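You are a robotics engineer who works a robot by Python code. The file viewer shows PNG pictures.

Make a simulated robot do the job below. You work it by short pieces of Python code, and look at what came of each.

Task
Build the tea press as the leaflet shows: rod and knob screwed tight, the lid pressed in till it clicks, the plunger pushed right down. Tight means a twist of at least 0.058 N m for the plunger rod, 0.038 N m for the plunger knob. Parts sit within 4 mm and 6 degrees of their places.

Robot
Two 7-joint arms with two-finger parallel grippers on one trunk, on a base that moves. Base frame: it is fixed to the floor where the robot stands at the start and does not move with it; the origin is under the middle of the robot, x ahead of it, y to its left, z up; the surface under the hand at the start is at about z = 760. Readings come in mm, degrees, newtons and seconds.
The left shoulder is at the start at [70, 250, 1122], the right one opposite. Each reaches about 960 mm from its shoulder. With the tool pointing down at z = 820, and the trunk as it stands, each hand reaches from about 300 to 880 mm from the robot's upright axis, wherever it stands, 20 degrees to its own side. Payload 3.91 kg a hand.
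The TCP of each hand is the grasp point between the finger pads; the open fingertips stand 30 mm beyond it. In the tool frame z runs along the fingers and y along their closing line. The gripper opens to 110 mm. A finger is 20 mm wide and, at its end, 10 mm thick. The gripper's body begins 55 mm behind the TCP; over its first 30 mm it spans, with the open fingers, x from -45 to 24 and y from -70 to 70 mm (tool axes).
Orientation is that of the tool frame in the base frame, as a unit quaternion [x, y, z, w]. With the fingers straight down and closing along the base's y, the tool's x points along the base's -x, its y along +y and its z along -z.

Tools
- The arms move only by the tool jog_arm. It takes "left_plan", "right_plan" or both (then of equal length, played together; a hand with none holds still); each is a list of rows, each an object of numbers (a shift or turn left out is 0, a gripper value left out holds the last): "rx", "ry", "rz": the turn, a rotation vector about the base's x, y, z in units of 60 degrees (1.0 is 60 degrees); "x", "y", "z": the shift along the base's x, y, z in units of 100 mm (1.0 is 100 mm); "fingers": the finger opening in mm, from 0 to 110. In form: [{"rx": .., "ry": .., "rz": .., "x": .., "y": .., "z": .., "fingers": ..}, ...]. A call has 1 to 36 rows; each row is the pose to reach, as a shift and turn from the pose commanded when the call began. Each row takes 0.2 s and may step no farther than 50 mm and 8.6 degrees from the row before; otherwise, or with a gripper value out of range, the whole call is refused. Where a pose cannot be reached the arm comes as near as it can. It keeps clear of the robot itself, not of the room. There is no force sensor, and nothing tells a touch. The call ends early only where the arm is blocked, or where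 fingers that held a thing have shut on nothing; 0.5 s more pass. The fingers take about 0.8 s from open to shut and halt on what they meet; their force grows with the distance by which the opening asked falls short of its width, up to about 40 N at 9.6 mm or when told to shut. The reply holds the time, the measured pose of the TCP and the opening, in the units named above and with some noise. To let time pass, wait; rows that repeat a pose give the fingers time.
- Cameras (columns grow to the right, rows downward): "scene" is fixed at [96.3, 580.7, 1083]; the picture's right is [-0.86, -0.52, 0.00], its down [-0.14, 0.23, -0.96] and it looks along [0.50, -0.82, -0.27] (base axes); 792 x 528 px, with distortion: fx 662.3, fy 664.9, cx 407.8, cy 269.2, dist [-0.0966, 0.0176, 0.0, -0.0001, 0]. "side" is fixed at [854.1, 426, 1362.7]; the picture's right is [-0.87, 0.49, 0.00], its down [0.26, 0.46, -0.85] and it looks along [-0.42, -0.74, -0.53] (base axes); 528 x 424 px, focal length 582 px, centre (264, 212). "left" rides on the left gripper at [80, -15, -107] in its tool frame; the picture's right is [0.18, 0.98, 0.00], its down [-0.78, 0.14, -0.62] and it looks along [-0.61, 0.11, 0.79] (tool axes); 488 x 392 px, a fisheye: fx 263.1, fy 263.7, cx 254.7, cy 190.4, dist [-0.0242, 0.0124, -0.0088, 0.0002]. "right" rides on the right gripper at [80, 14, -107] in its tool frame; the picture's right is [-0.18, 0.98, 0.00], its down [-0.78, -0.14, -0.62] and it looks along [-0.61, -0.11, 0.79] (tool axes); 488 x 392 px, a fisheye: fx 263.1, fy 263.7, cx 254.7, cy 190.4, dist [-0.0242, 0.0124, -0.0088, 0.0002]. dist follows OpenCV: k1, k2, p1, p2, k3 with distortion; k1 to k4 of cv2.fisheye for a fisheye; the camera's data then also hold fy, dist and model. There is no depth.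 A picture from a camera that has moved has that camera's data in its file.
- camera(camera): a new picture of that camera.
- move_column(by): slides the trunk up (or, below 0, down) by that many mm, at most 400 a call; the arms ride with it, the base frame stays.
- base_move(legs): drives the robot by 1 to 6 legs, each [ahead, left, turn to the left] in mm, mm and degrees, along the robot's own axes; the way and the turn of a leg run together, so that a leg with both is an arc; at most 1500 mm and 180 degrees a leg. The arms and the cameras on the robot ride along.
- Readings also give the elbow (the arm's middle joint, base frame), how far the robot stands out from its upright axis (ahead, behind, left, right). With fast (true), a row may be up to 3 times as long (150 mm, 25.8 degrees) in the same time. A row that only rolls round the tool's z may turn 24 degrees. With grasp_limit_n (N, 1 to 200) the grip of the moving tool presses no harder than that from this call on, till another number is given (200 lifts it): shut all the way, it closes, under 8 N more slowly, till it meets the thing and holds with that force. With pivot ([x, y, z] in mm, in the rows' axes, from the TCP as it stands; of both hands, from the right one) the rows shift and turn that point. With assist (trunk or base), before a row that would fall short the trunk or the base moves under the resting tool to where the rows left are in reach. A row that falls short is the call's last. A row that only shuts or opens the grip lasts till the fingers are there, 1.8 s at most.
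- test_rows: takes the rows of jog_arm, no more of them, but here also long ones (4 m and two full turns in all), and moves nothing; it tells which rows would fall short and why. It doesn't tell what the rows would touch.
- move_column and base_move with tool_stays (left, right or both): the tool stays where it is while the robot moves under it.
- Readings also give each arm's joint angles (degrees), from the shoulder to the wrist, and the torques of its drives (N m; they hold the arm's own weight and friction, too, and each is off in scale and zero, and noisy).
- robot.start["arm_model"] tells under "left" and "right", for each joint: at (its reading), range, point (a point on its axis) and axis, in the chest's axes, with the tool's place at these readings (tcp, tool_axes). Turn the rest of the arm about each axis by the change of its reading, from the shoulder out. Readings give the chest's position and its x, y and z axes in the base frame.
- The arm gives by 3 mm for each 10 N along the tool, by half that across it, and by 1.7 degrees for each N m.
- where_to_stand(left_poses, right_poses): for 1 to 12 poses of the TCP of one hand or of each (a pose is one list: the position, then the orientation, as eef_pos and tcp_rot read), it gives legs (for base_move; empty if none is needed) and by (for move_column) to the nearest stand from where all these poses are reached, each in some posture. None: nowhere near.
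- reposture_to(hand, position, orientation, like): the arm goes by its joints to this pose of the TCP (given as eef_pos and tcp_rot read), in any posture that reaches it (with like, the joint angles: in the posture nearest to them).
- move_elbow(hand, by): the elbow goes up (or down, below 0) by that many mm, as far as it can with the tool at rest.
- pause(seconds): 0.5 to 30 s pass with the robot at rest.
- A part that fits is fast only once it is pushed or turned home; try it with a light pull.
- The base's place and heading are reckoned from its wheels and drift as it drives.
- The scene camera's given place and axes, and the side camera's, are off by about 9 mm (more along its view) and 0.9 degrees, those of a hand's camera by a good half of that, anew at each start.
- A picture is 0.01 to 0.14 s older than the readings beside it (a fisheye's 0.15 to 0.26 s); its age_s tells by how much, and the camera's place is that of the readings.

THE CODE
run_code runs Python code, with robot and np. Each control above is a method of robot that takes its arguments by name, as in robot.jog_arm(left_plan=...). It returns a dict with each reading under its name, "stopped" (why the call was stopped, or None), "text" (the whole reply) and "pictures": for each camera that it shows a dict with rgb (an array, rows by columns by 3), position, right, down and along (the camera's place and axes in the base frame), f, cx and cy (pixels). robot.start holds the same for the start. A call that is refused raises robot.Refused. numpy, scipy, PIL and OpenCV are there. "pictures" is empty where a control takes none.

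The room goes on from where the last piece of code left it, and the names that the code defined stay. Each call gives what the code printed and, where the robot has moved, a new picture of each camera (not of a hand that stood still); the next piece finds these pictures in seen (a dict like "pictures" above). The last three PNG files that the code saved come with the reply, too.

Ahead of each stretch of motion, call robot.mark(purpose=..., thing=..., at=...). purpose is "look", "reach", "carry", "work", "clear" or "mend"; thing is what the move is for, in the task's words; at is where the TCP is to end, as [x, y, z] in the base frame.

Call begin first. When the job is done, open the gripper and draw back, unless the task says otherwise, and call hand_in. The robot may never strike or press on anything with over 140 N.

Request:
begin()

```text
The code runs in /workdir/runs/start0.
time: 0.0
left_eef_pos: [506.8, 152.5, 1069.8]
left_tcp_rot: [0.0, 1.0, 0.0, -0.001]
left_gripper_width: 110.0
left_joint angles: [84.9, 36.2, -61.4, 111.8, 95.8, -115.2, 75.8]
left_joint torques: [16.16, -4.49, 10.14, -0.2, 0.37, -0.12, -0.29]
left_elbow: [401.3, 469.5, 1099.6]
right_eef_pos: [474.5, -330.5, 1101.3]
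right_tcp_rot: [0.0, 1.0, 0.0, -0.002]
right_gripper_width: 110.2
right_joint angles: [89.9, 62.5, -61.5, 116.1, -76.8, 115.2, -123.5]
right_joint torques: [16.77, -1.35, 7.48, -2.52, 0.2, 0.13, -0.12]
right_elbow: [271.7, -600.0, 1130.3]
trunk travel left (down, up): [-557.0, 383.0]
robot x, y, heading: [-2.9, 0.6, -0.1]
stands out: [556.0, 290.0, 553.0, 679.0]
chest position: [4.1, -0.8, 1121.7]
chest axes: [[1.0, 0.0, -0.0037], [0.0, 1.0, 0.0007], [0.0037, -0.0007, 1.0]]
at 0 s; pictures: scene, right, left, side
```

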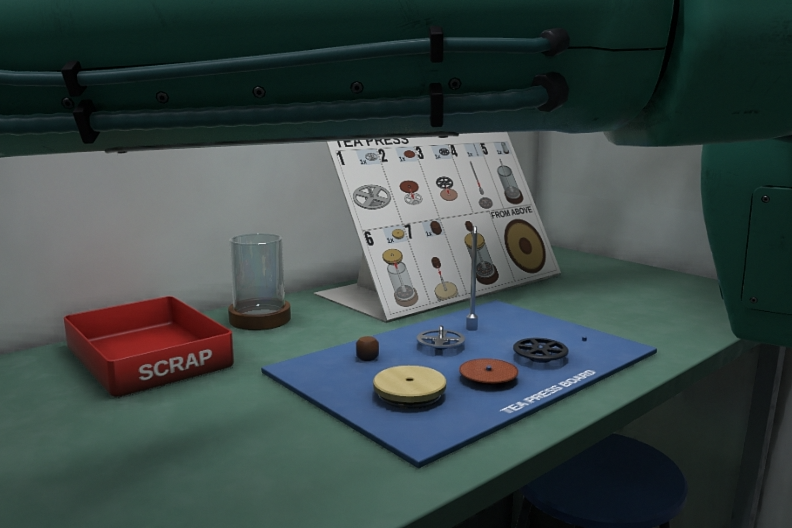

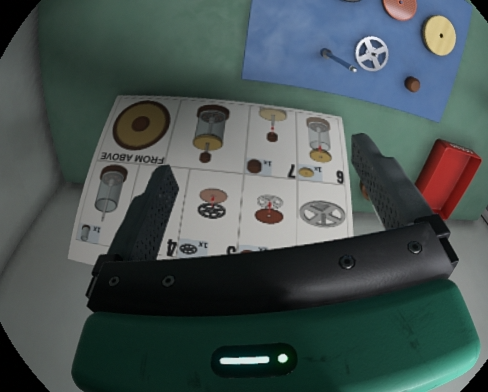

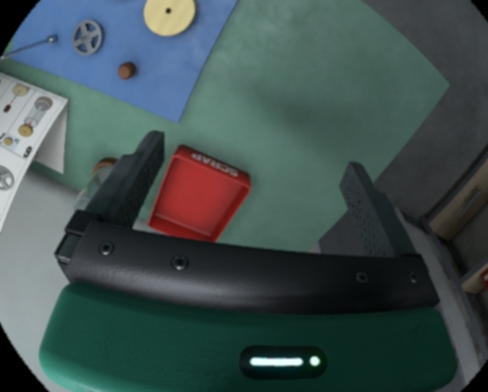

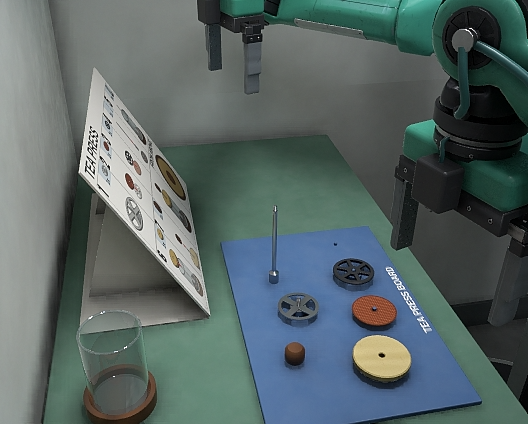

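```python
from PIL import Image
import cv2, os
print(os.getcwd())
S=robot.start
print(S.keys())
for k,v in S['pictures'].items():
    print(k,{a:(b if a!='rgb' else b.shape) for a,b in v.items()})
print(S['arm_model'])
def crop(p,box,s,name,rot=0):
    im=Image.fromarray(p['rgb'] if isinstance(p,dict) else p).crop(box)
    im=im.resize((int(im.width*s),int(im.height*s)),Image.LANCZOS)
    if rot: im=im.rotate(rot,expand=True)
    im.save(name)
P=S['pictures']
crop(P['scene'],(320,125,570,325),5,'a.png')
crop(P['right'],(60,85,360,270),4,'b.png',180)
crop(P['scene'],(330,210,610,430),4.5,'c.png')
```

```text
/workdir/runs/start0
dict_keys(['stopped', 'text', 'time', 'left_eef_pos', 'left_tcp_rot', 'left_gripper_width', 'left_joint angles', 'left_joint torques', 'left_elbow', 'right_eef_pos', 'right_tcp_rot', 'right_gripper_width', 'right_joint angles', 'right_joint torques', 'right_elbow', 'trunk travel left (down, up)', 'robot x, y, heading', 'stands out', 'chest position', 'chest axes', 'pictures', 'arm_model'])
scene {'position': array([  96.3,  580.7, 1083. ]), 'right': array([-0.856, -0.517,  0.   ]), 'down': array([-0.1391,  0.2303, -0.9631]), 'along': array([ 0.498 , -0.8244, -0.269 ]), 'f': 662.3, 'cx': 407.8, 'cy': 269.2, 'fy': 664.9, 'dist': array([-0.0966,  0.0176,  0.    , -0.0001,  0.    ]), 'model': 'radial', 'age_s': 0.126, 'rgb': (528, 792, 3)}
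right {'position': array([ 393.3, -315.8, 1209.1]), 'right': array([1.795e-01, 9.838e-01, 9.000e-04]), 'down': array([ 0.7766, -0.1423,  0.6138]), 'along': array([ 0.6039, -0.1095, -0.7895]), 'f': 263.1, 'cx': 254.7, 'cy': 190.4, 'fy': 263.7, 'dist': array([-0.0242,  0.0124, -0.0088,  0.0002]), 'model': 'fisheye', 'age_s': 0.221, 'rgb': (392, 488, 3)}
left {'position': array([ 426. ,  137.6, 1177.5]), 'right': array([-0.1777,  0.9841,  0.001 ]), 'down': array([0.7762, 0.1395, 0.6149]), 'along': array([ 0.605 ,  0.1099, -0.7886]), 'f': 263.1, 'cx': 254.7, 'cy': 190.4, 'fy': 263.7, 'dist': array([-0.0242,  0.0124, -0.0088,  0.0002]), 'model': 'fisheye', 'age_s': 0.211, 'rgb': (392, 488, 3)}
side {'position': array([ 854.1,  426. , 1362.7]), 'right': array([-0.8696,  0.4937,  0.    ]), 'down': array([ 0.2629,  0.4631, -0.8464]), 'along': array([-0.4179, -0.736 , -0.5325]), 'f': 582.5, 'cx': 264.0, 'cy': 212.0, 'age_s': 0.132, 'rgb': (424, 528, 3)}
{'left': {'at': [84.88, 36.2, -61.38, 111.82, 95.75, -115.22, 75.85], 'range': [[-66.0, 170.0], [-23.0, 147.0], [-147.0, 147.0], [2.0, 144.0], [-164.0, 164.0], [-115.0, 115.0], [-172.0, 172.0]], 'point': [[65.9, 175.1, 0.5], [65.9, 250.7, 0.4], [162.4, 321.6, -7.9], [398.7, 472.8, -18.7], [443.6, 374.7, 33.9], [498.6, 154.0, 141.6], [499.0, 154.0, 86.6]], 'axis': [[0.0, -1.0, 0.0007], [0.0856, 0.0007, 0.9963], [-0.804, -0.5905, 0.0695], [0.2067, -0.3871, -0.8986], [-0.2186, 0.8769, -0.4281], [-0.9696, -0.2447, -0.006], [-0.0064, 0.0006, 1.0]], 'slides': [False, False, False, False, False, False, False], 'tcp': [499.8, 153.9, -48.4], 'tool_axes': [[-1.0, -0.0002, -0.0064], [-0.0002, 1.0, -0.0006], [0.0064, -0.0006, -1.0]]}, 'right': {'at': [89.86, 62.53, -61.51, 116.13, -76.83, 115.19, -123.48], 'range': [[-66.0, 170.0], [-23.0, 147.0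], [-147.0, 147.0], [2.0, 144.0], [-164.0, 164.0], [-115.0, 115.0], [-172.0, 172.0]], 'point': [[65.9, -173.7, 0.7], [65.9, -249.3, 0.7], [121.2, -355.7, 0.9], [266.0, -596.1, 10.7], [339.9, -519.0, 65.7], [464.8, -329.1, 173.4], [465.2, -329.1, 118.4]], 'axis': [[0.0, -1.0, 0.0007], [0.0012, -0.0007, -1.0], [0.4612, -0.8873, 0.0011], [-0.4242, -0.2194, 0.8786], [0.4965, 0.755, 0.4283], [-0.834, 0.5517, -0.0057], [0.0064, -0.0006, -1.0]], 'slides': [False, False, False, False, False, False, False], 'tcp': [466.0, -329.2, -16.6], 'tool_axes': [[-1.0, 0.0, -0.0064], [0.0, 1.0, -0.0006], [0.0064, -0.0006, -1.0]]}}
at 0 s; pictures: a.png, b.png, c.png
```

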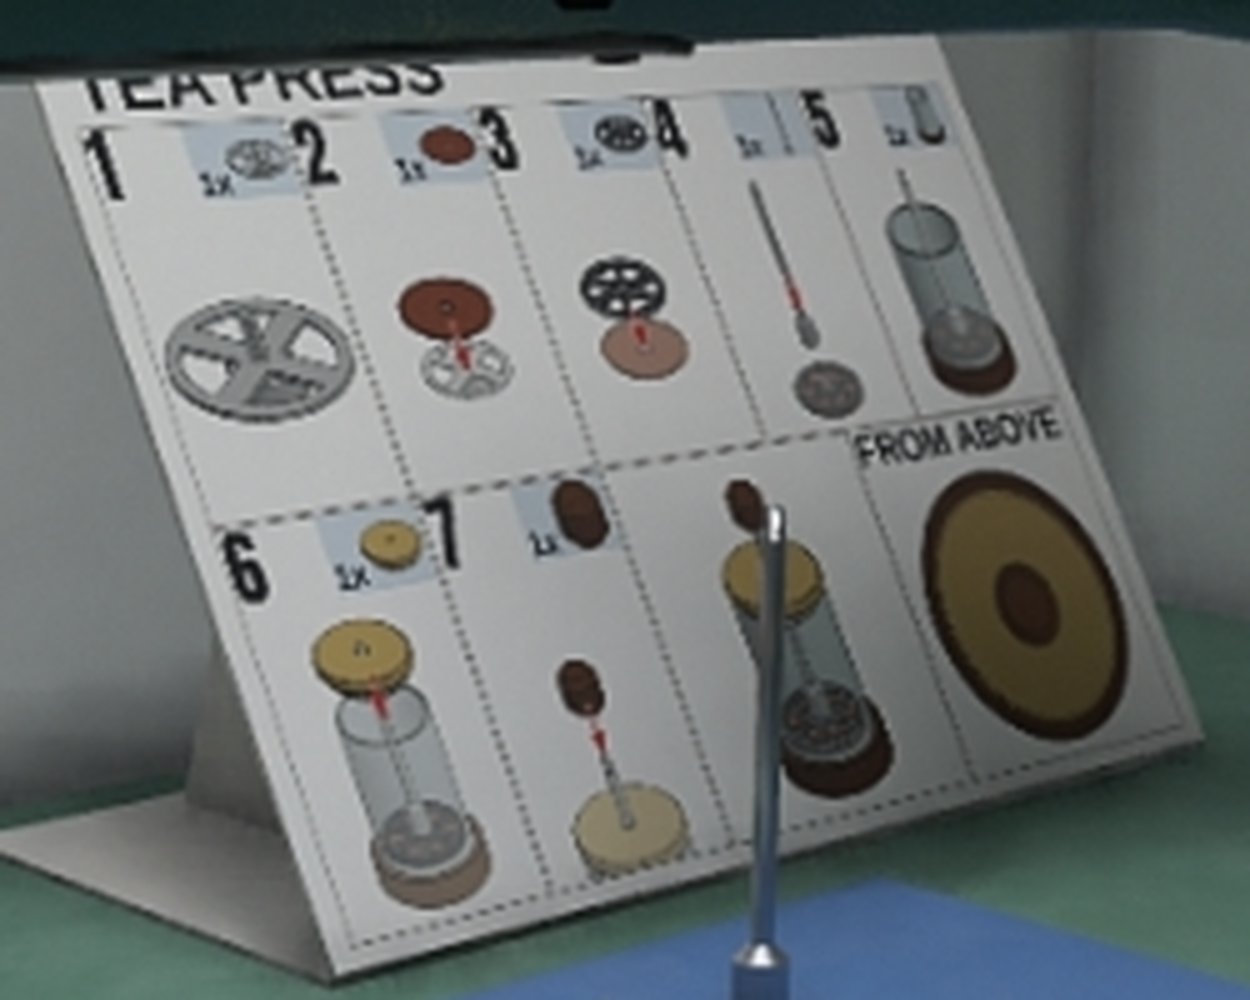

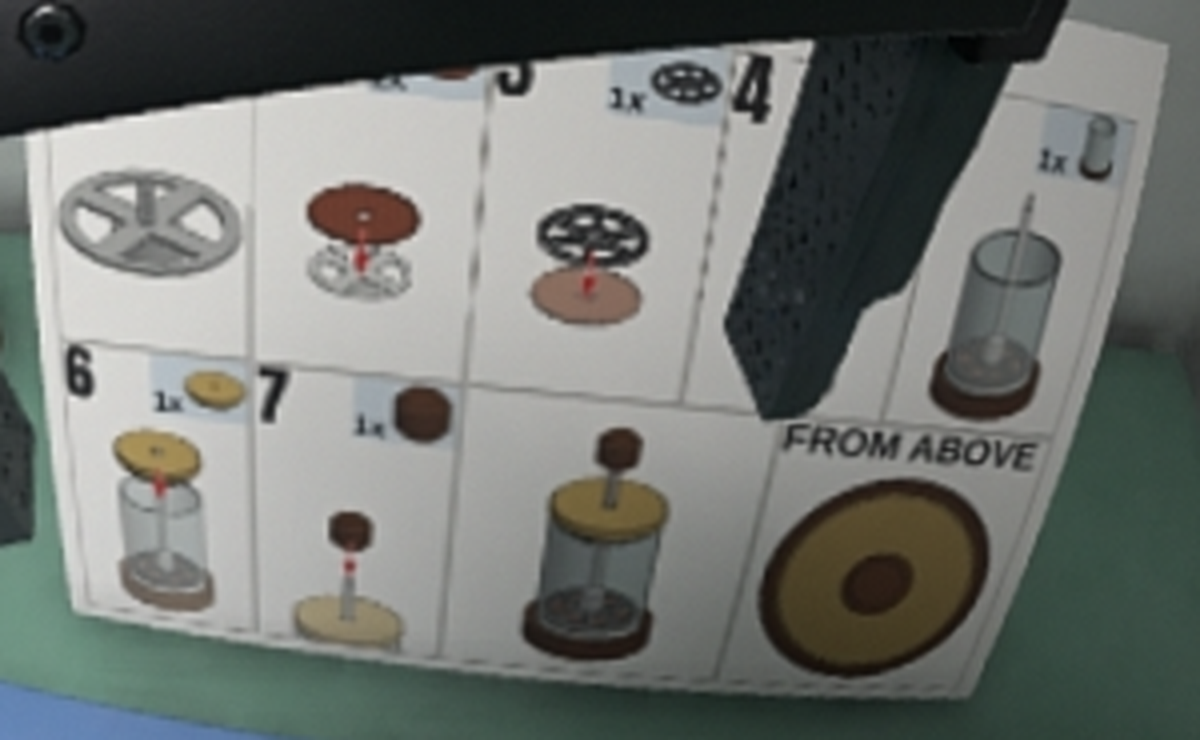

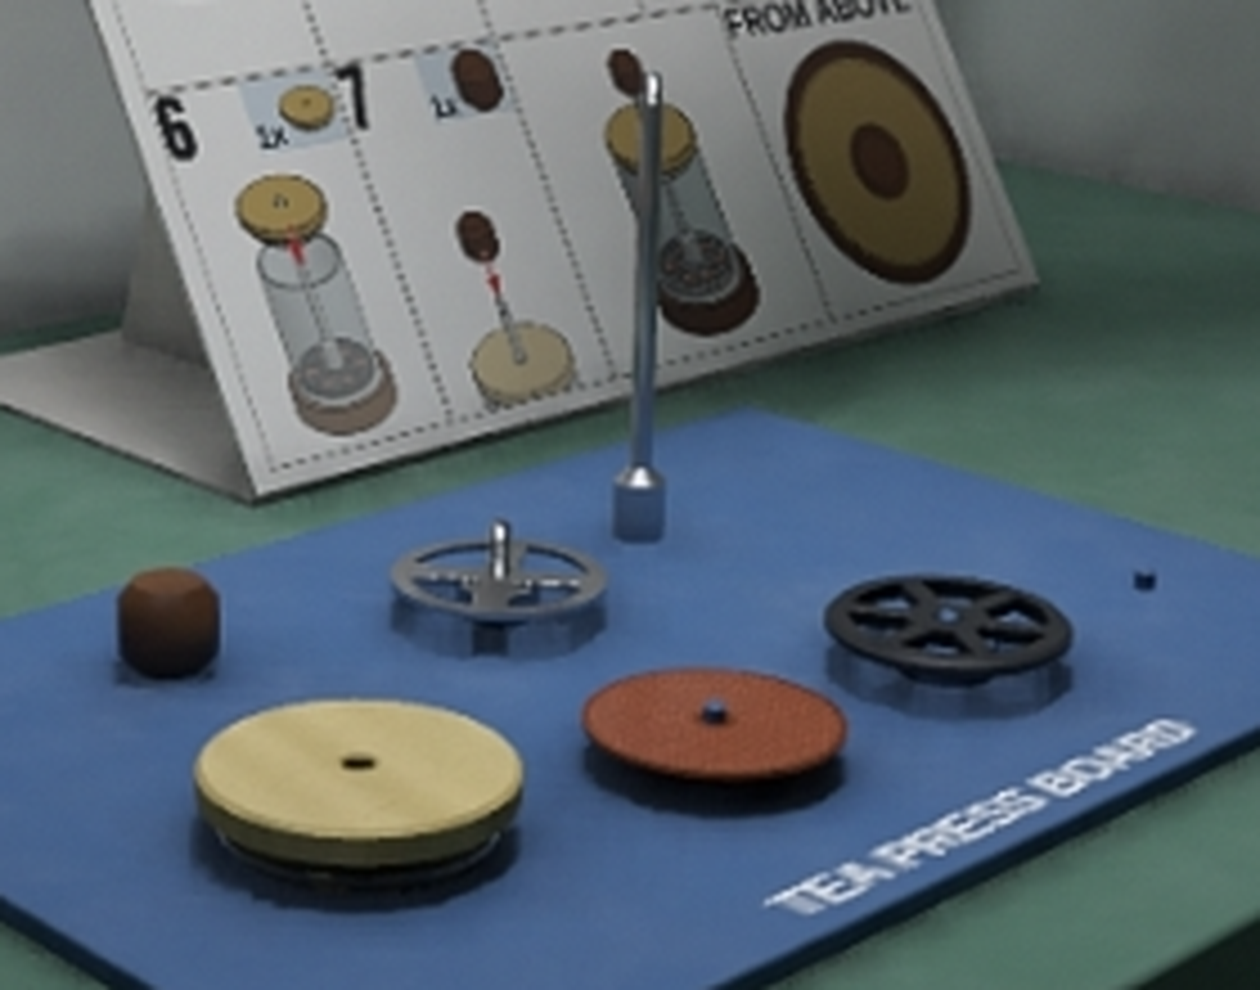

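```python
from scipy.spatial.transform import Rotation as Rot
from scipy.optimize import least_squares
def avg(cam,n=8):
    ps=[robot.camera(camera=cam) for i in range(n)]
    pics=[p['pictures'][cam] for p in ps]
    q=dict(pics[-1])
    q['f32']=np.mean([p['rgb'].astype(np.float32) for p in pics],0)
    q['rgb']=np.clip(q['f32']+.5,0,255).astype(np.uint8)
    for k in ['position','right','down','along']:
        q[k]=np.mean([p[k] for p in pics],0)
    q['rd']=ps
    return q
r=robot.camera(camera='side'); print(r.keys(), r['text'])
A0={c:avg(c) for c in ['scene','side','left','right']}
print(A0['right']['rd'][-1]['text'])
def cropg(p,box,s,name,step=10,gam=1.0,pts=None):
    from PIL import ImageDraw
    a=p['f32'] if 'f32' in p else p['rgb'].astype(np.float32)
    a=np.clip(255*(a/255)**gam,0,255).astype(np.uint8)
    im=Image.fromarray(a).crop(box)
    im=im.resize((int(im.width*s),int(im.height*s)),Image.BICUBIC)
    d=ImageDraw.Draw(im)
    for u in range(-(-box[0]//step)*step,box[2],step):
        x=(u-box[0]+.5)*s; d.line([x,0,x,8],fill=(255,255,0)); d.text((x+2,8),str(u),fill=(255,255,0))
        for v in range(-(-box[1]//step)*step,box[3],step):
            y=(v-box[1]+.5)*s; d.point([x,y],fill=(255,255,0)); d.point([x+1,y],fill=(255,255,0)); d.point([x,y+1],fill=(255,255,0))
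    for v in range(-(-box[1]//step)*step,box[3],step):
        y=(v-box[1]+.5)*s; d.line([0,y,8,y],fill=(255,255,0)); d.text((10,y-5),str(v),fill=(255,255,0))
    if pts is not None:
        cols=[(255,0,0),(0,255,0),(0,255,255),(255,0,255),(255,160,0),(255,255,255)]
        for i,g in enumerate(pts):
            for (u,v) in np.atleast_2d(g):
                x=(u-box[0]+.5)*s;y=(v-box[1]+.5)*s
                d.ellipse([x-1.2,y-1.2,x+1.2,y+1.2],fill=cols[i%6])
    im.save(name)
cropg(A0['side'],(255,195,425,395),6,'a.png',gam=.75)
cropg(A0['scene'],(405,305,595,400),7,'b.png',gam=.7)
cropg(A0['scene'],(215,225,305,340),9,'c.png',gam=.8)
```

```text
dict_keys(['stopped', 'text', 'taken', 'pictures']) taken
taken
at 0 s; pictures: a.png, b.png, c.png
```

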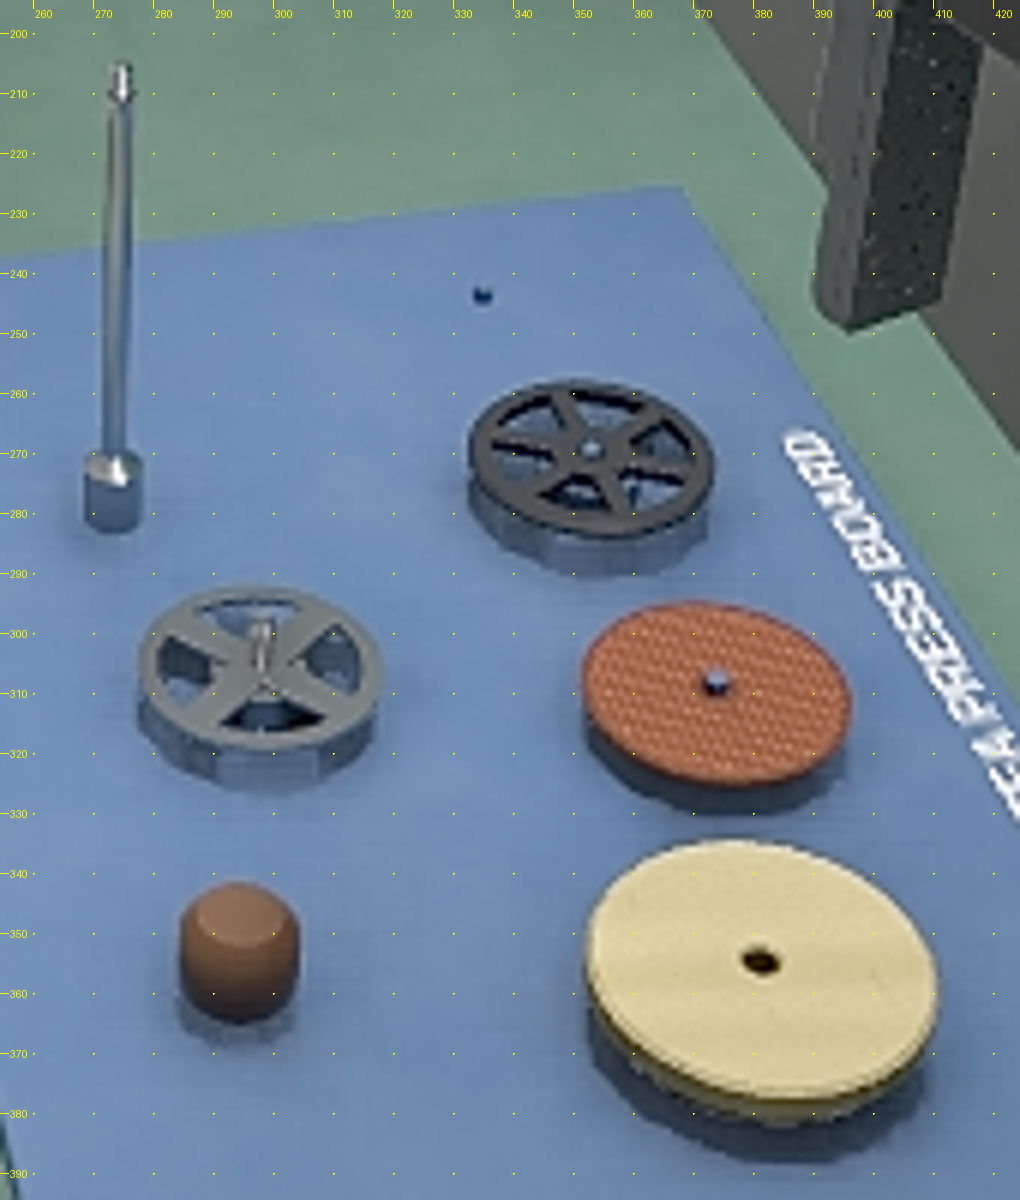

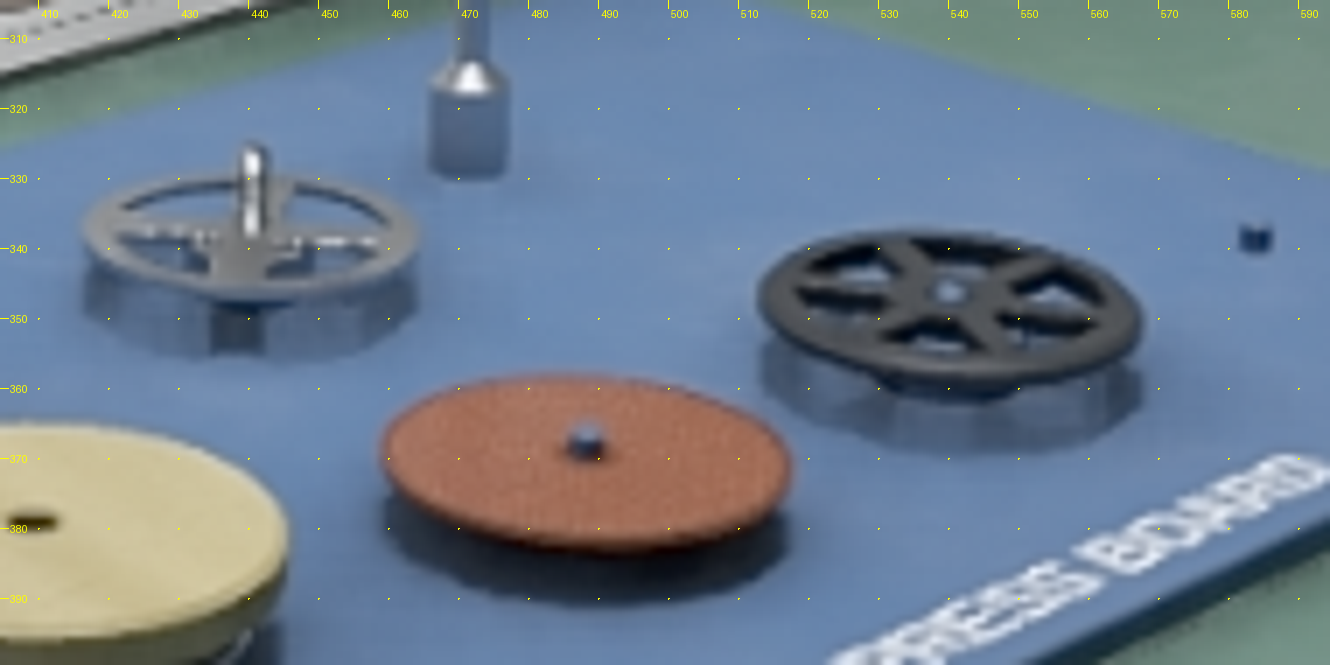

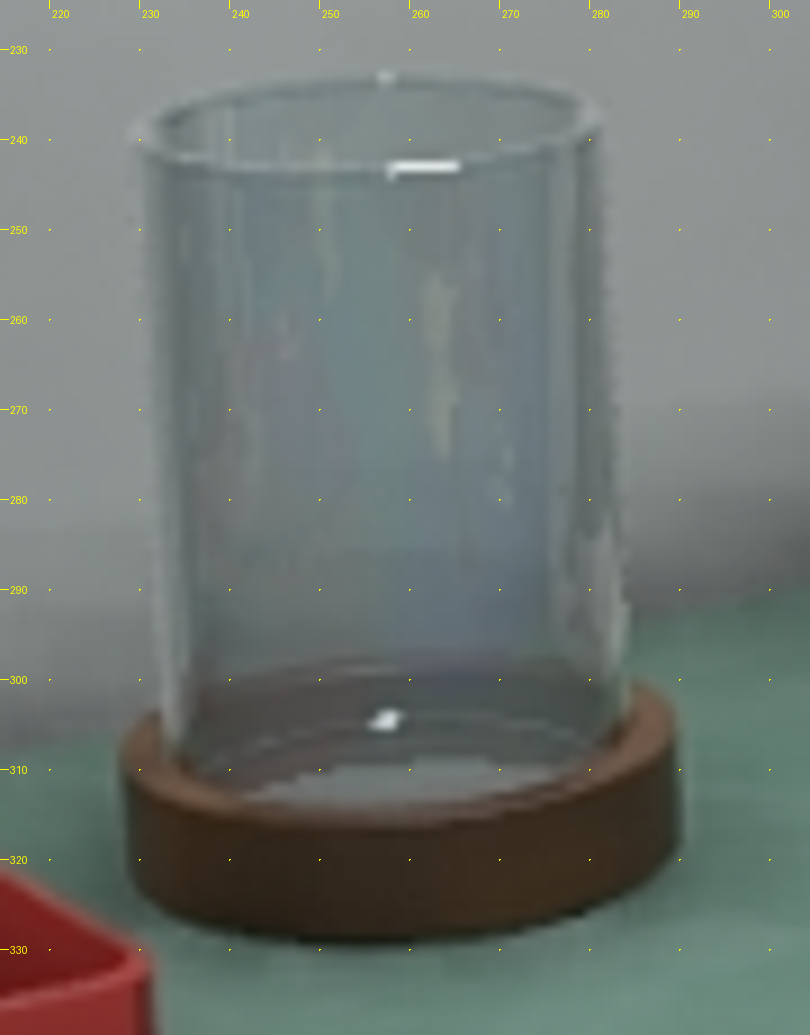

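```python
cropg(A0['right'],(310,0,470,130),8,'a.png',gam=.8)
cropg(A0['left'],(0,0,210,130),6.5,'b.png',gam=.8)
cropg(A0['side'],(65,295,175,424),8,'c.png',gam=.8)
```

```text
at 0 s; pictures: a.png, b.png, c.png
```

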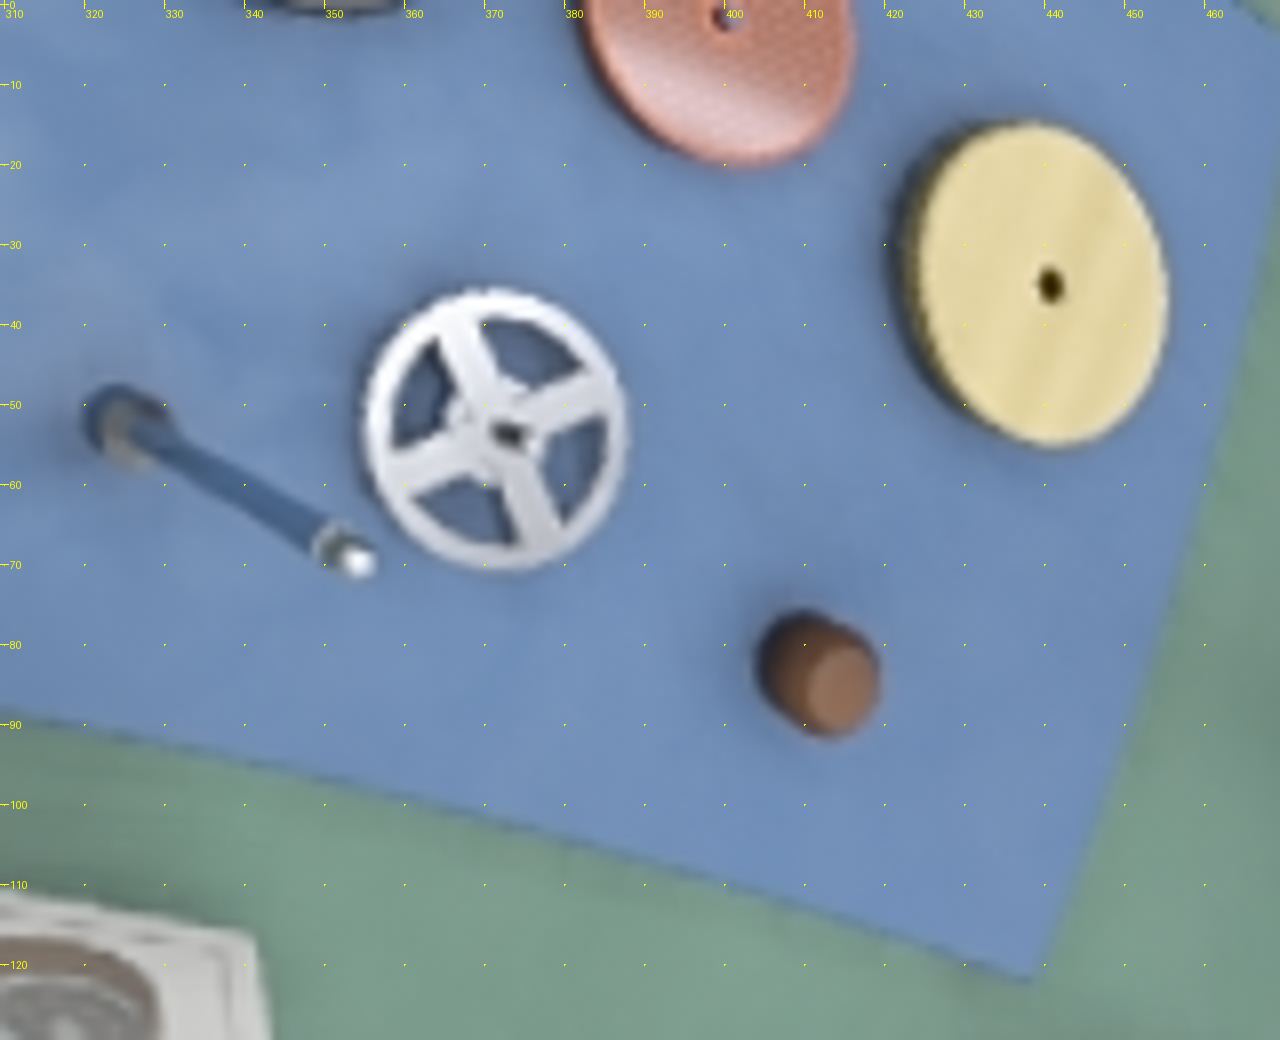

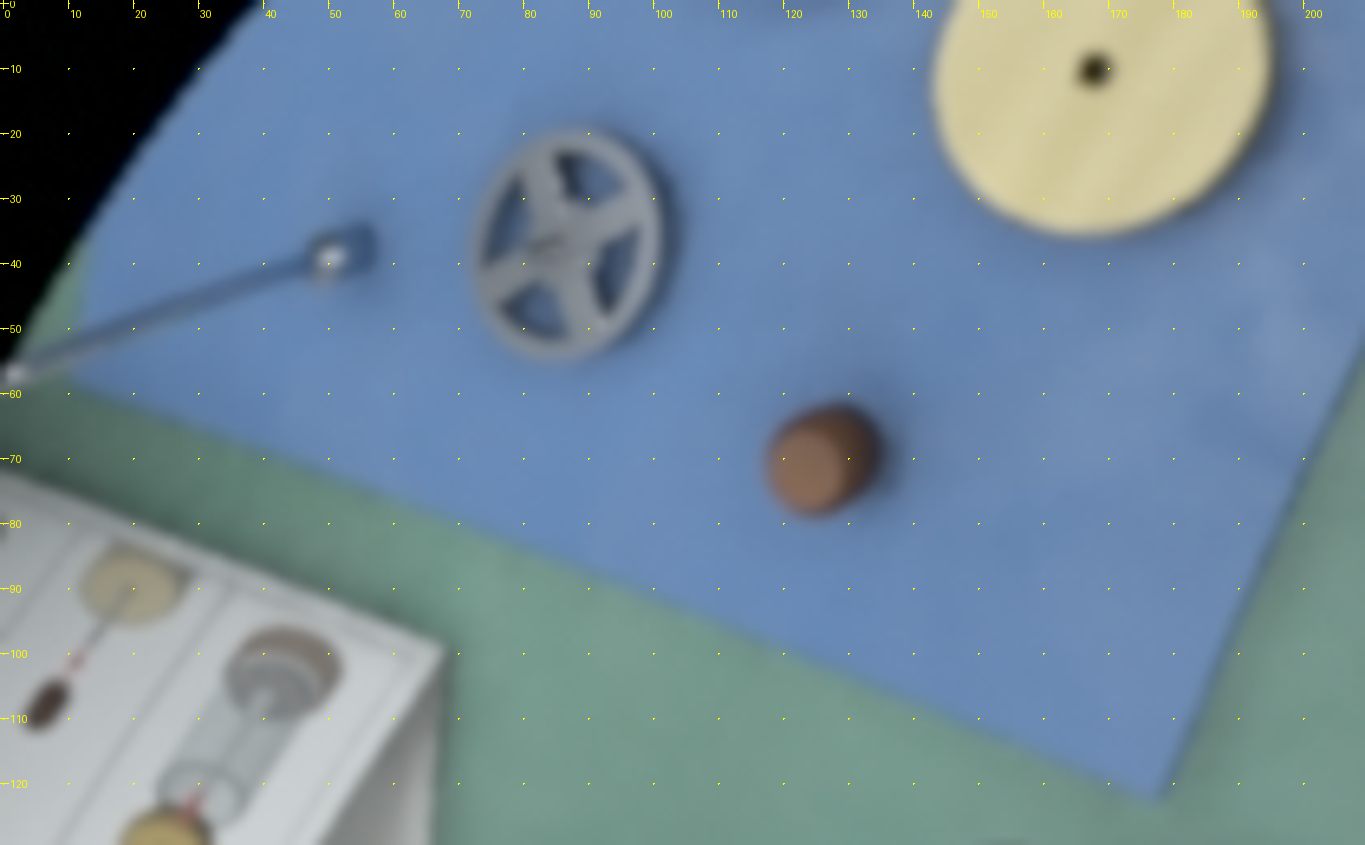

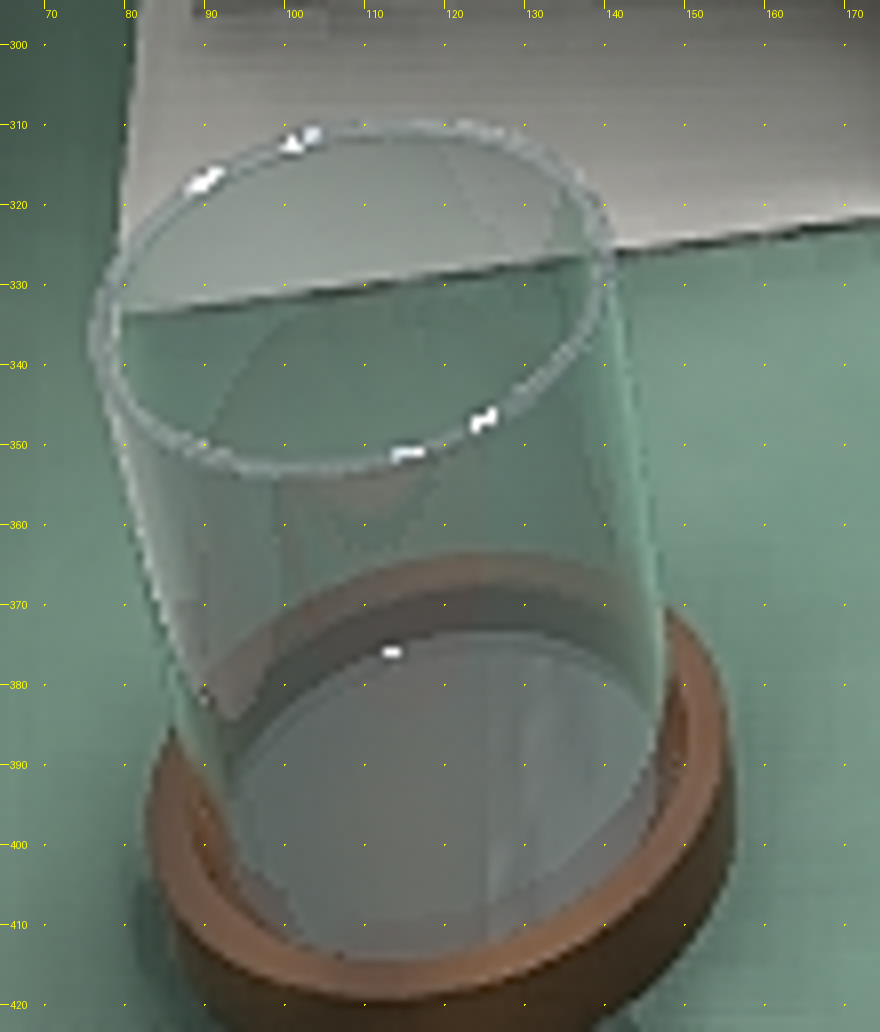

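```python
def sheet(items,name,s=10,h=14,cols=4,gam=.8):
    ims=[]
    for it in items:
        p,(u,v)=it[:2]
        box=(int(u)-h,int(v)-h,int(u)+h,int(v)+h)
        cropg(p,box,s,'_t.jpg',step=5,gam=gam,pts=it[2] if len(it)>2 else None); ims.append(Image.open('_t.jpg').copy())
    W=2*h*s; R=-(-len(ims)//cols)
    o=Image.new('RGB',(W*cols,W*R))
    for i,im in enumerate(ims): o.paste(im,((i%cols)*W,(i//cols)*W))
    o.save(name)
sc,sd,L0,R0=[A0[k] for k in ['scene','side','left','right']]
sheet([(sc,(262,369)),(sc,(419,462)),(sc,(657,349)),(sc,(497,300)),(sd,(220,241)),(sd,(368,226)),(sd,(481,402)),(R0,(243,79)),(R0,(440,121)),(L0,(179,122)),(sc,(387,320)),(sc,(561,273)),(sd,(209,315)),(R0,(118,96)),(R0,(342,117)),(L0,(68,98))],'a.png')
cropg(sc,(345,325,455,420),11,'b.png',gam=.6)
cropg(sc,(445,215,505,340),8,'c.png',gam=.7)
```

```text
at 0 s; pictures: a.png, b.png, c.png
```

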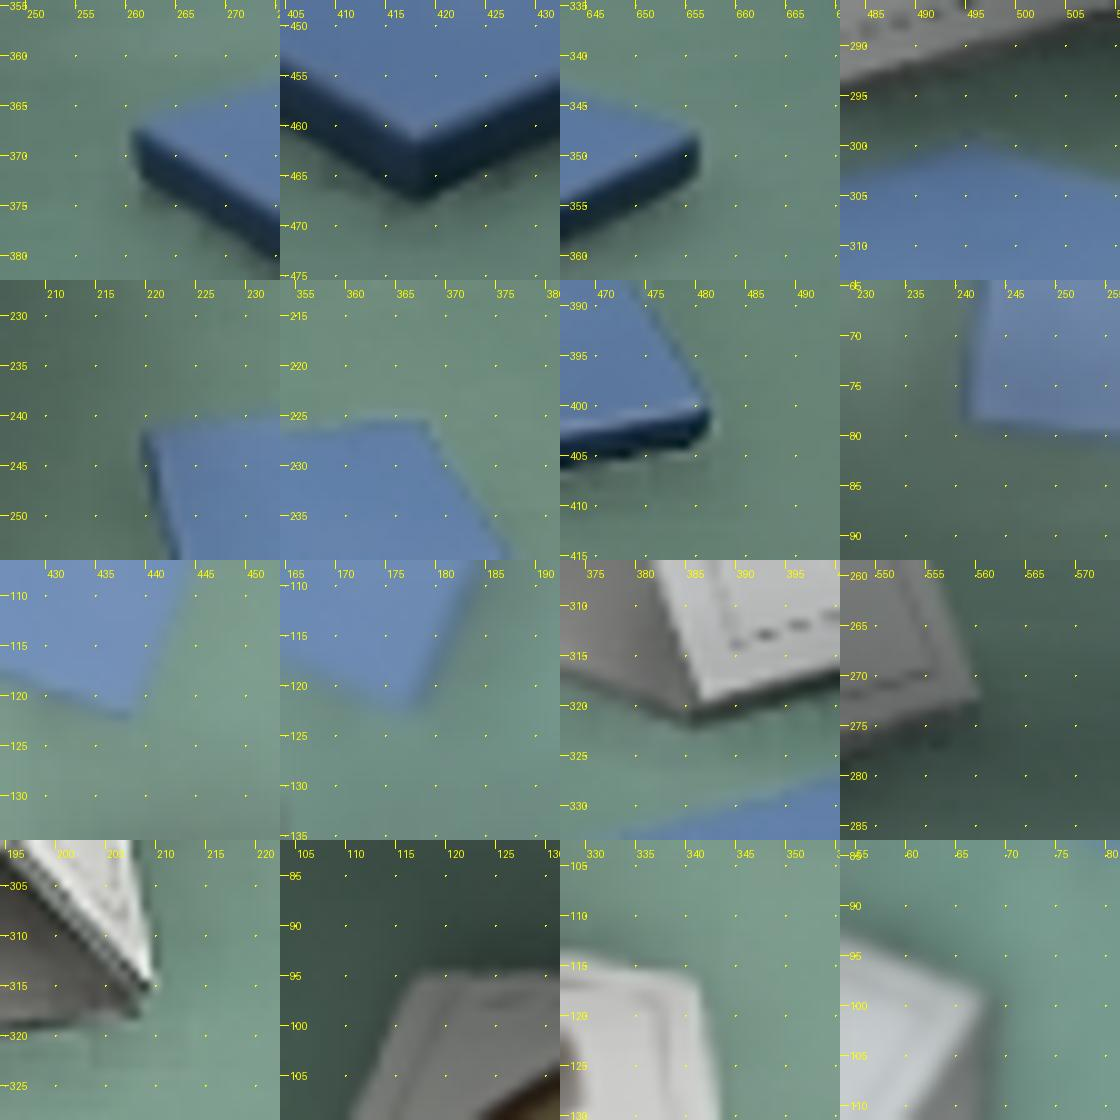

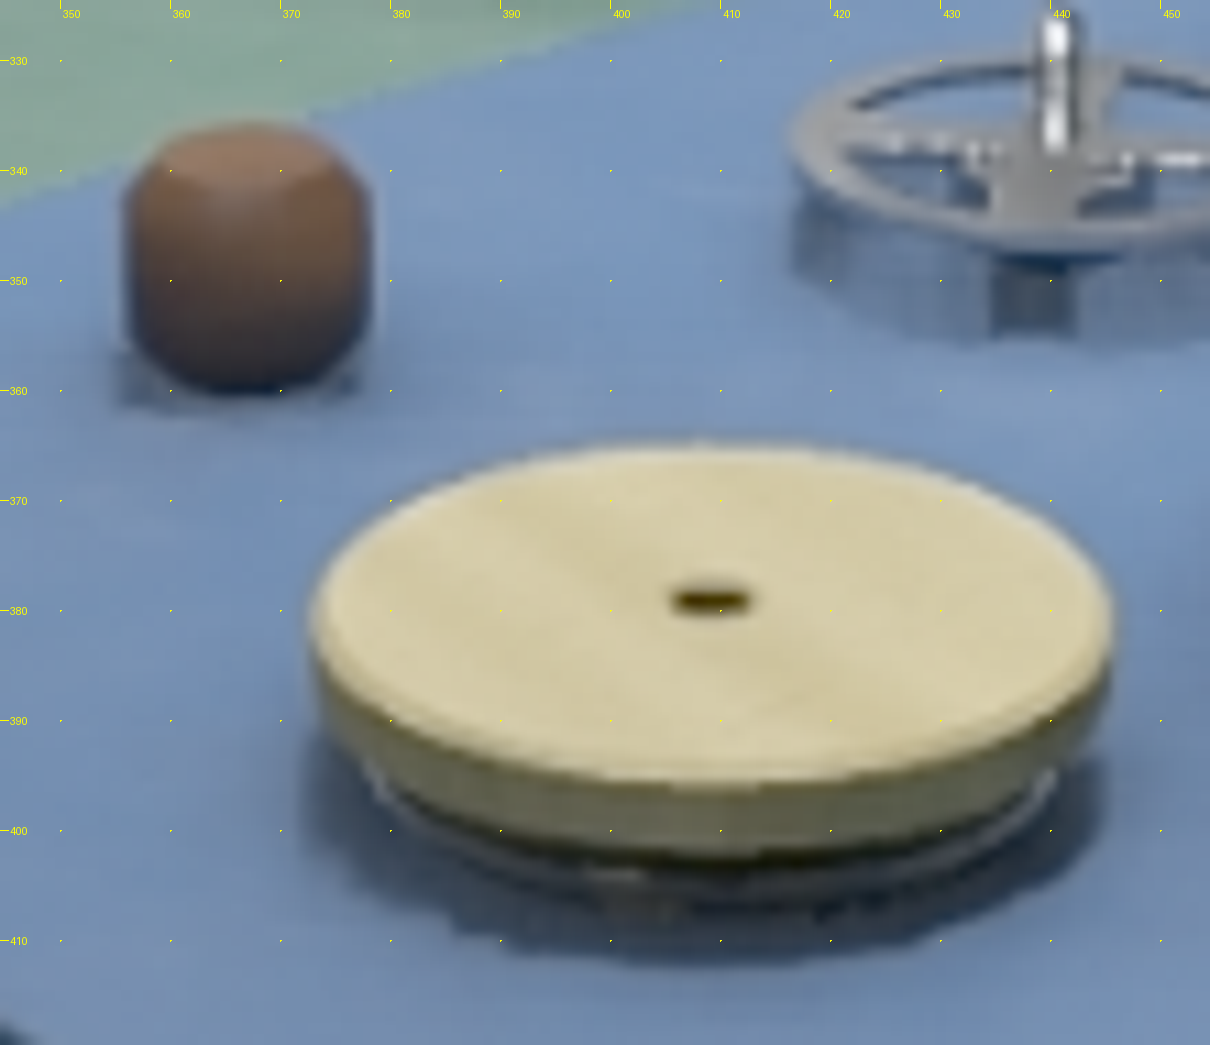

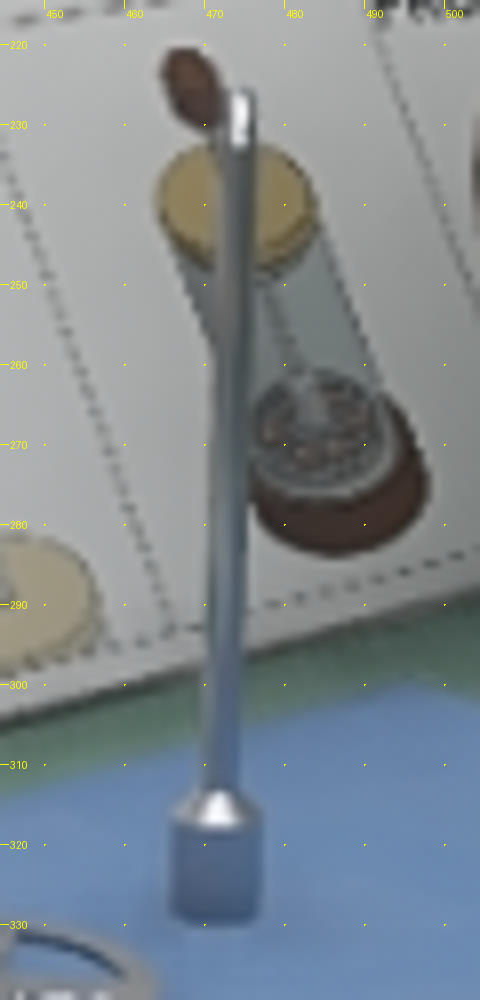

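```python
CORR={k:np.zeros(6) for k in ['scene','side','left','right']}
for k in A0: A0[k]['name']=k
def campose(p,corr=None):
    c=(CORR if corr is None else corr)[p['name']]
    if 'R0' not in p:
        R=np.stack([p['right'],p['down'],p['along']],1); u,_,vt=np.linalg.svd(R); p['R0']=u@vt
    R=p['R0']
    return np.array(p['position'])+R@c[:3], R@Rot.from_rotvec(np.radians(c[3:])).as_matrix()
def proj(p,X,corr=None):
    t,R=campose(p,corr); Y=(np.atleast_2d(X)-t)@R
    fx=p['f'];fy=p.get('fy',fx); m=p.get('model')
    if m=='fisheye':
        r=np.hypot(Y[:,0],Y[:,1])+1e-12; th=np.arctan2(r,Y[:,2]);k=p['dist']
        d=th*(1+k[0]*th**2+k[1]*th**4+k[2]*th**6+k[3]*th**8); x=Y[:,0]/r*d;y=Y[:,1]/r*d
    else:
        x=Y[:,0]/Y[:,2];y=Y[:,1]/Y[:,2]
        if m=='radial':
            k=p['dist'];r2=x*x+y*y;g=1+k[0]*r2+k[1]*r2**2+k[4]*r2**3
            x,y=x*g+2*k[2]*x*y+k[3]*(r2+2*x*x),y*g+k[2]*(r2+2*y*y)+2*k[3]*x*y
    return np.stack([fx*x+p['cx']-.5,fy*y+p['cy']-.5],1)
def rays_cam(p,uv):
    uv=np.atleast_2d(np.array(uv,float))+.5
    K=np.array([[p['f'],0,p['cx']],[0,p.get('fy',p['f']),p['cy']],[0,0,1.]]);m=p.get('model')
    if m=='fisheye': n=cv2.fisheye.undistortPoints(uv[:,None],K,np.array(p['dist'],float))[:,0]
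    else: n=cv2.undistortPoints(uv[:,None],K,np.array(p['dist'],float) if m else None)[:,0]
    d=np.c_[n,np.ones(len(n))]; return d/np.linalg.norm(d,axis=1)[:,None]
def onz(p,uv,z,corr=None):
    t,R=campose(p,corr); d=rays_cam(p,uv)@R.T
    return t+d*((z-t[2])/d[:,2])[:,None]
OBS=[]
def ob(n,*a,s=.4):
    for p,uv in zip(a[::2],a[1::2]): OBS.append((n,p,np.array(uv,float),s))
ob('A',sc,(260.6,367.3),R0,(438.6,122.4),L0,(177.3,122.8))
ob('B',sc,(418.1,461.2),sd,(481.6,400.0))
ob('C',sc,(656.3,348.0),sd,(368.0,225.3))
ob('D',sc,(495.8,299.3),sd,(220.3,241.2),R0,(241.6,78.5))
ob('lfL',sc,(386.6,319.6),sd,(209.8,315.3),R0,(341.2,116.2),L0,(68.3,98.8))
ob('lfR',sc,(560.6,272.2),R0,(117,94.8))
ob('lid',sc,(409.2,379.0),sd,(381.2,354.6),R0,(440.7,35.1),L0,(167.8,10.2),s=.25)
ob('knob',sc,(366.9,338.6),sd,(294.4,347.0),R0,(414.7,86.0),L0,(123.4,71.8))
ob('rodtop',sc,(474.5,226.0),sd,(274.6,205.5),R0,(354.3,69.7))
ob('stud',sc,(440.7,325.7),sd,(298.2,298.2))
ob('meshpin',sc,(488.3,366.0),sd,(373.7,307.4),R0,(401.2,1.8))
ob('spirpin',sc,(540.1,346.0),sd,(352.9,269.0))
ob('pin',sc,(584,336.5),sd,(334.9,242))
ob('cross',sc,(440.4,337.8),sd,(297.9,305.3),R0,(371.6,53.1),L0,(86.5,37.1),s=.6)
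def tri(obs,corr=None):
    A=np.zeros((3,3));b=np.zeros(3)
    for p,uv in obs:
        t,R=campose(p,corr); d=R@rays_cam(p,uv)[0]; M=np.eye(3)-np.outer(d,d);A+=M;b+=M@t
    return np.linalg.solve(A,b)
CN=['scene','side','left','right']
PRI={'scene':[5,5,9,.55,.55,.55],'side':[5,5,9,.55,.55,.55],'left':[3,3,5,.3,.3,.3],'right':[3,3,5,.3,.3,.3]}
def ba0():
    names=sorted({o[0] for o in OBS})
    X0=[tri([(o[1],o[2]) for o in OBS if o[0]==n]) for n in names]
    def un(x): return {k:x[6*i:6*i+6] for i,k in enumerate(CN)},{n:x[24+3*i:27+3*i] for i,n in enumerate(names)}
    def f(x):
        c,X=un(x); r=[(proj(p,X[n],c)[0]-uv)/s for n,p,uv,s in OBS]
        r+=[c[k]/PRI[k] for k in CN]
        r.append([(X[k][2]-X['A'][2])/.1 for k in 'BCD']); r.append([(X['lfL'][2]-X['lfR'][2])/.2])
        return np.concatenate(r)
    s=least_squares(f,np.r_[np.zeros(24),np.ravel(X0)]); c,X=un(s.x)
    print(s.cost)
    return c,X,s
np.set_printoptions(precision=2,suppress=True,linewidth=150)
CORR,X,s=ba0()
print(CORR)
for n in X: print(n,X[n],[ (proj(p,X[n])[0]-uv).round(1).tolist() for m,p,uv,_ in OBS if m==n])
print('glass rim',tri([(sc,(255.3,238.2)),(sd,(108.5,331.5))]),'base top',tri([(sc,(258.8,306.3)),(sd,(119.3,390.5))]))
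print('rod foot',onz(sc,(471.4,328.3),X['A'][2]))
```

```text
10.422561640053132
{'scene': array([-0.46,  2.85,  5.9 ,  1.15,  0.29, -0.15]), 'side': array([ 3.17, -4.13, -1.12,  0.29,  0.17, -0.33]), 'left': array([ 0.84,  1.76,  1.84, -0.03,  0.13, -0.11]), 'right': array([-0.99, -0.79,  0.83,  0.05,  0.05,  0.18])}
A [620.76  41.57 770.75] [[0.1, -0.4], [-0.0, -0.0], [0.3, -0.0]]
B [355.91 126.73 770.76] [[0.0, 0.1], [-0.1, 0.1]]
C [ 227.96 -267.66  770.75] [[0.0, -0.1], [0.0, 0.1]]
D [ 492.2  -355.05  770.77] [[-0.1, 0.3], [-0.2, 0.0], [-0.1, -0.2]]
cross [ 471.15 -130.07  782.25] [[0.1, 0.0], [-0.1, 0.3], [0.2, 0.1], [-0.4, -0.2]]
knob [529.29 -48.34 795.89] [[-0.1, 0.0], [-0.1, -0.0], [0.1, -0.2], [-0.1, -0.1]]
lfL [ 590.28 -188.78  768.33] [[0.2, 0.1], [0.1, 0.3], [-0.2, 0.3], [0.0, -0.0]]
lfR [ 461.74 -587.58  768.28] [[0.1, -0.4], [0.2, 0.0]]
lid [431.12  15.67 789.79] [[0.1, 0.0], [0.0, 0.0], [0.0, 0.0], [-0.0, 0.1]]
meshpin [376.74 -67.63 786.46] [[-0.1, 0.1], [0.0, -0.1], [-0.0, -0.0]]
pin [ 318.39 -247.56  775.84] [[-0.0, 0.0], [0.0, -0.0]]
rodtop [ 466.19 -211.7   914.29] [[-0.1, 0.1], [0.1, -0.1], [-0.0, 0.0]]
spirpin [ 347.64 -157.69  786.65] [[0.1, -0.1], [-0.0, 0.1]]
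stud [ 471.39 -129.64  798.2 ] [[-0.3, 0.4], [0.1, -0.5]]
glass rim [ 756.58 -101.65  885.35] base top [ 756.54 -101.47  784.35]
rod foot [[ 466.72 -212.89  770.75]]
at 0 s; pictures: none, as the robot has not moved
```

```python
cropg(sd,(185,0,305,105),10,'a.png',gam=.7)
cropg(sd,(380,0,528,340),3.6,'b.png',gam=.6,step=20)
cropg(R0,(70,120,470,320),3.5,'c.png',gam=.6,step=20)
```

```text
at 0 s; pictures: a.png, b.png, c.png
```

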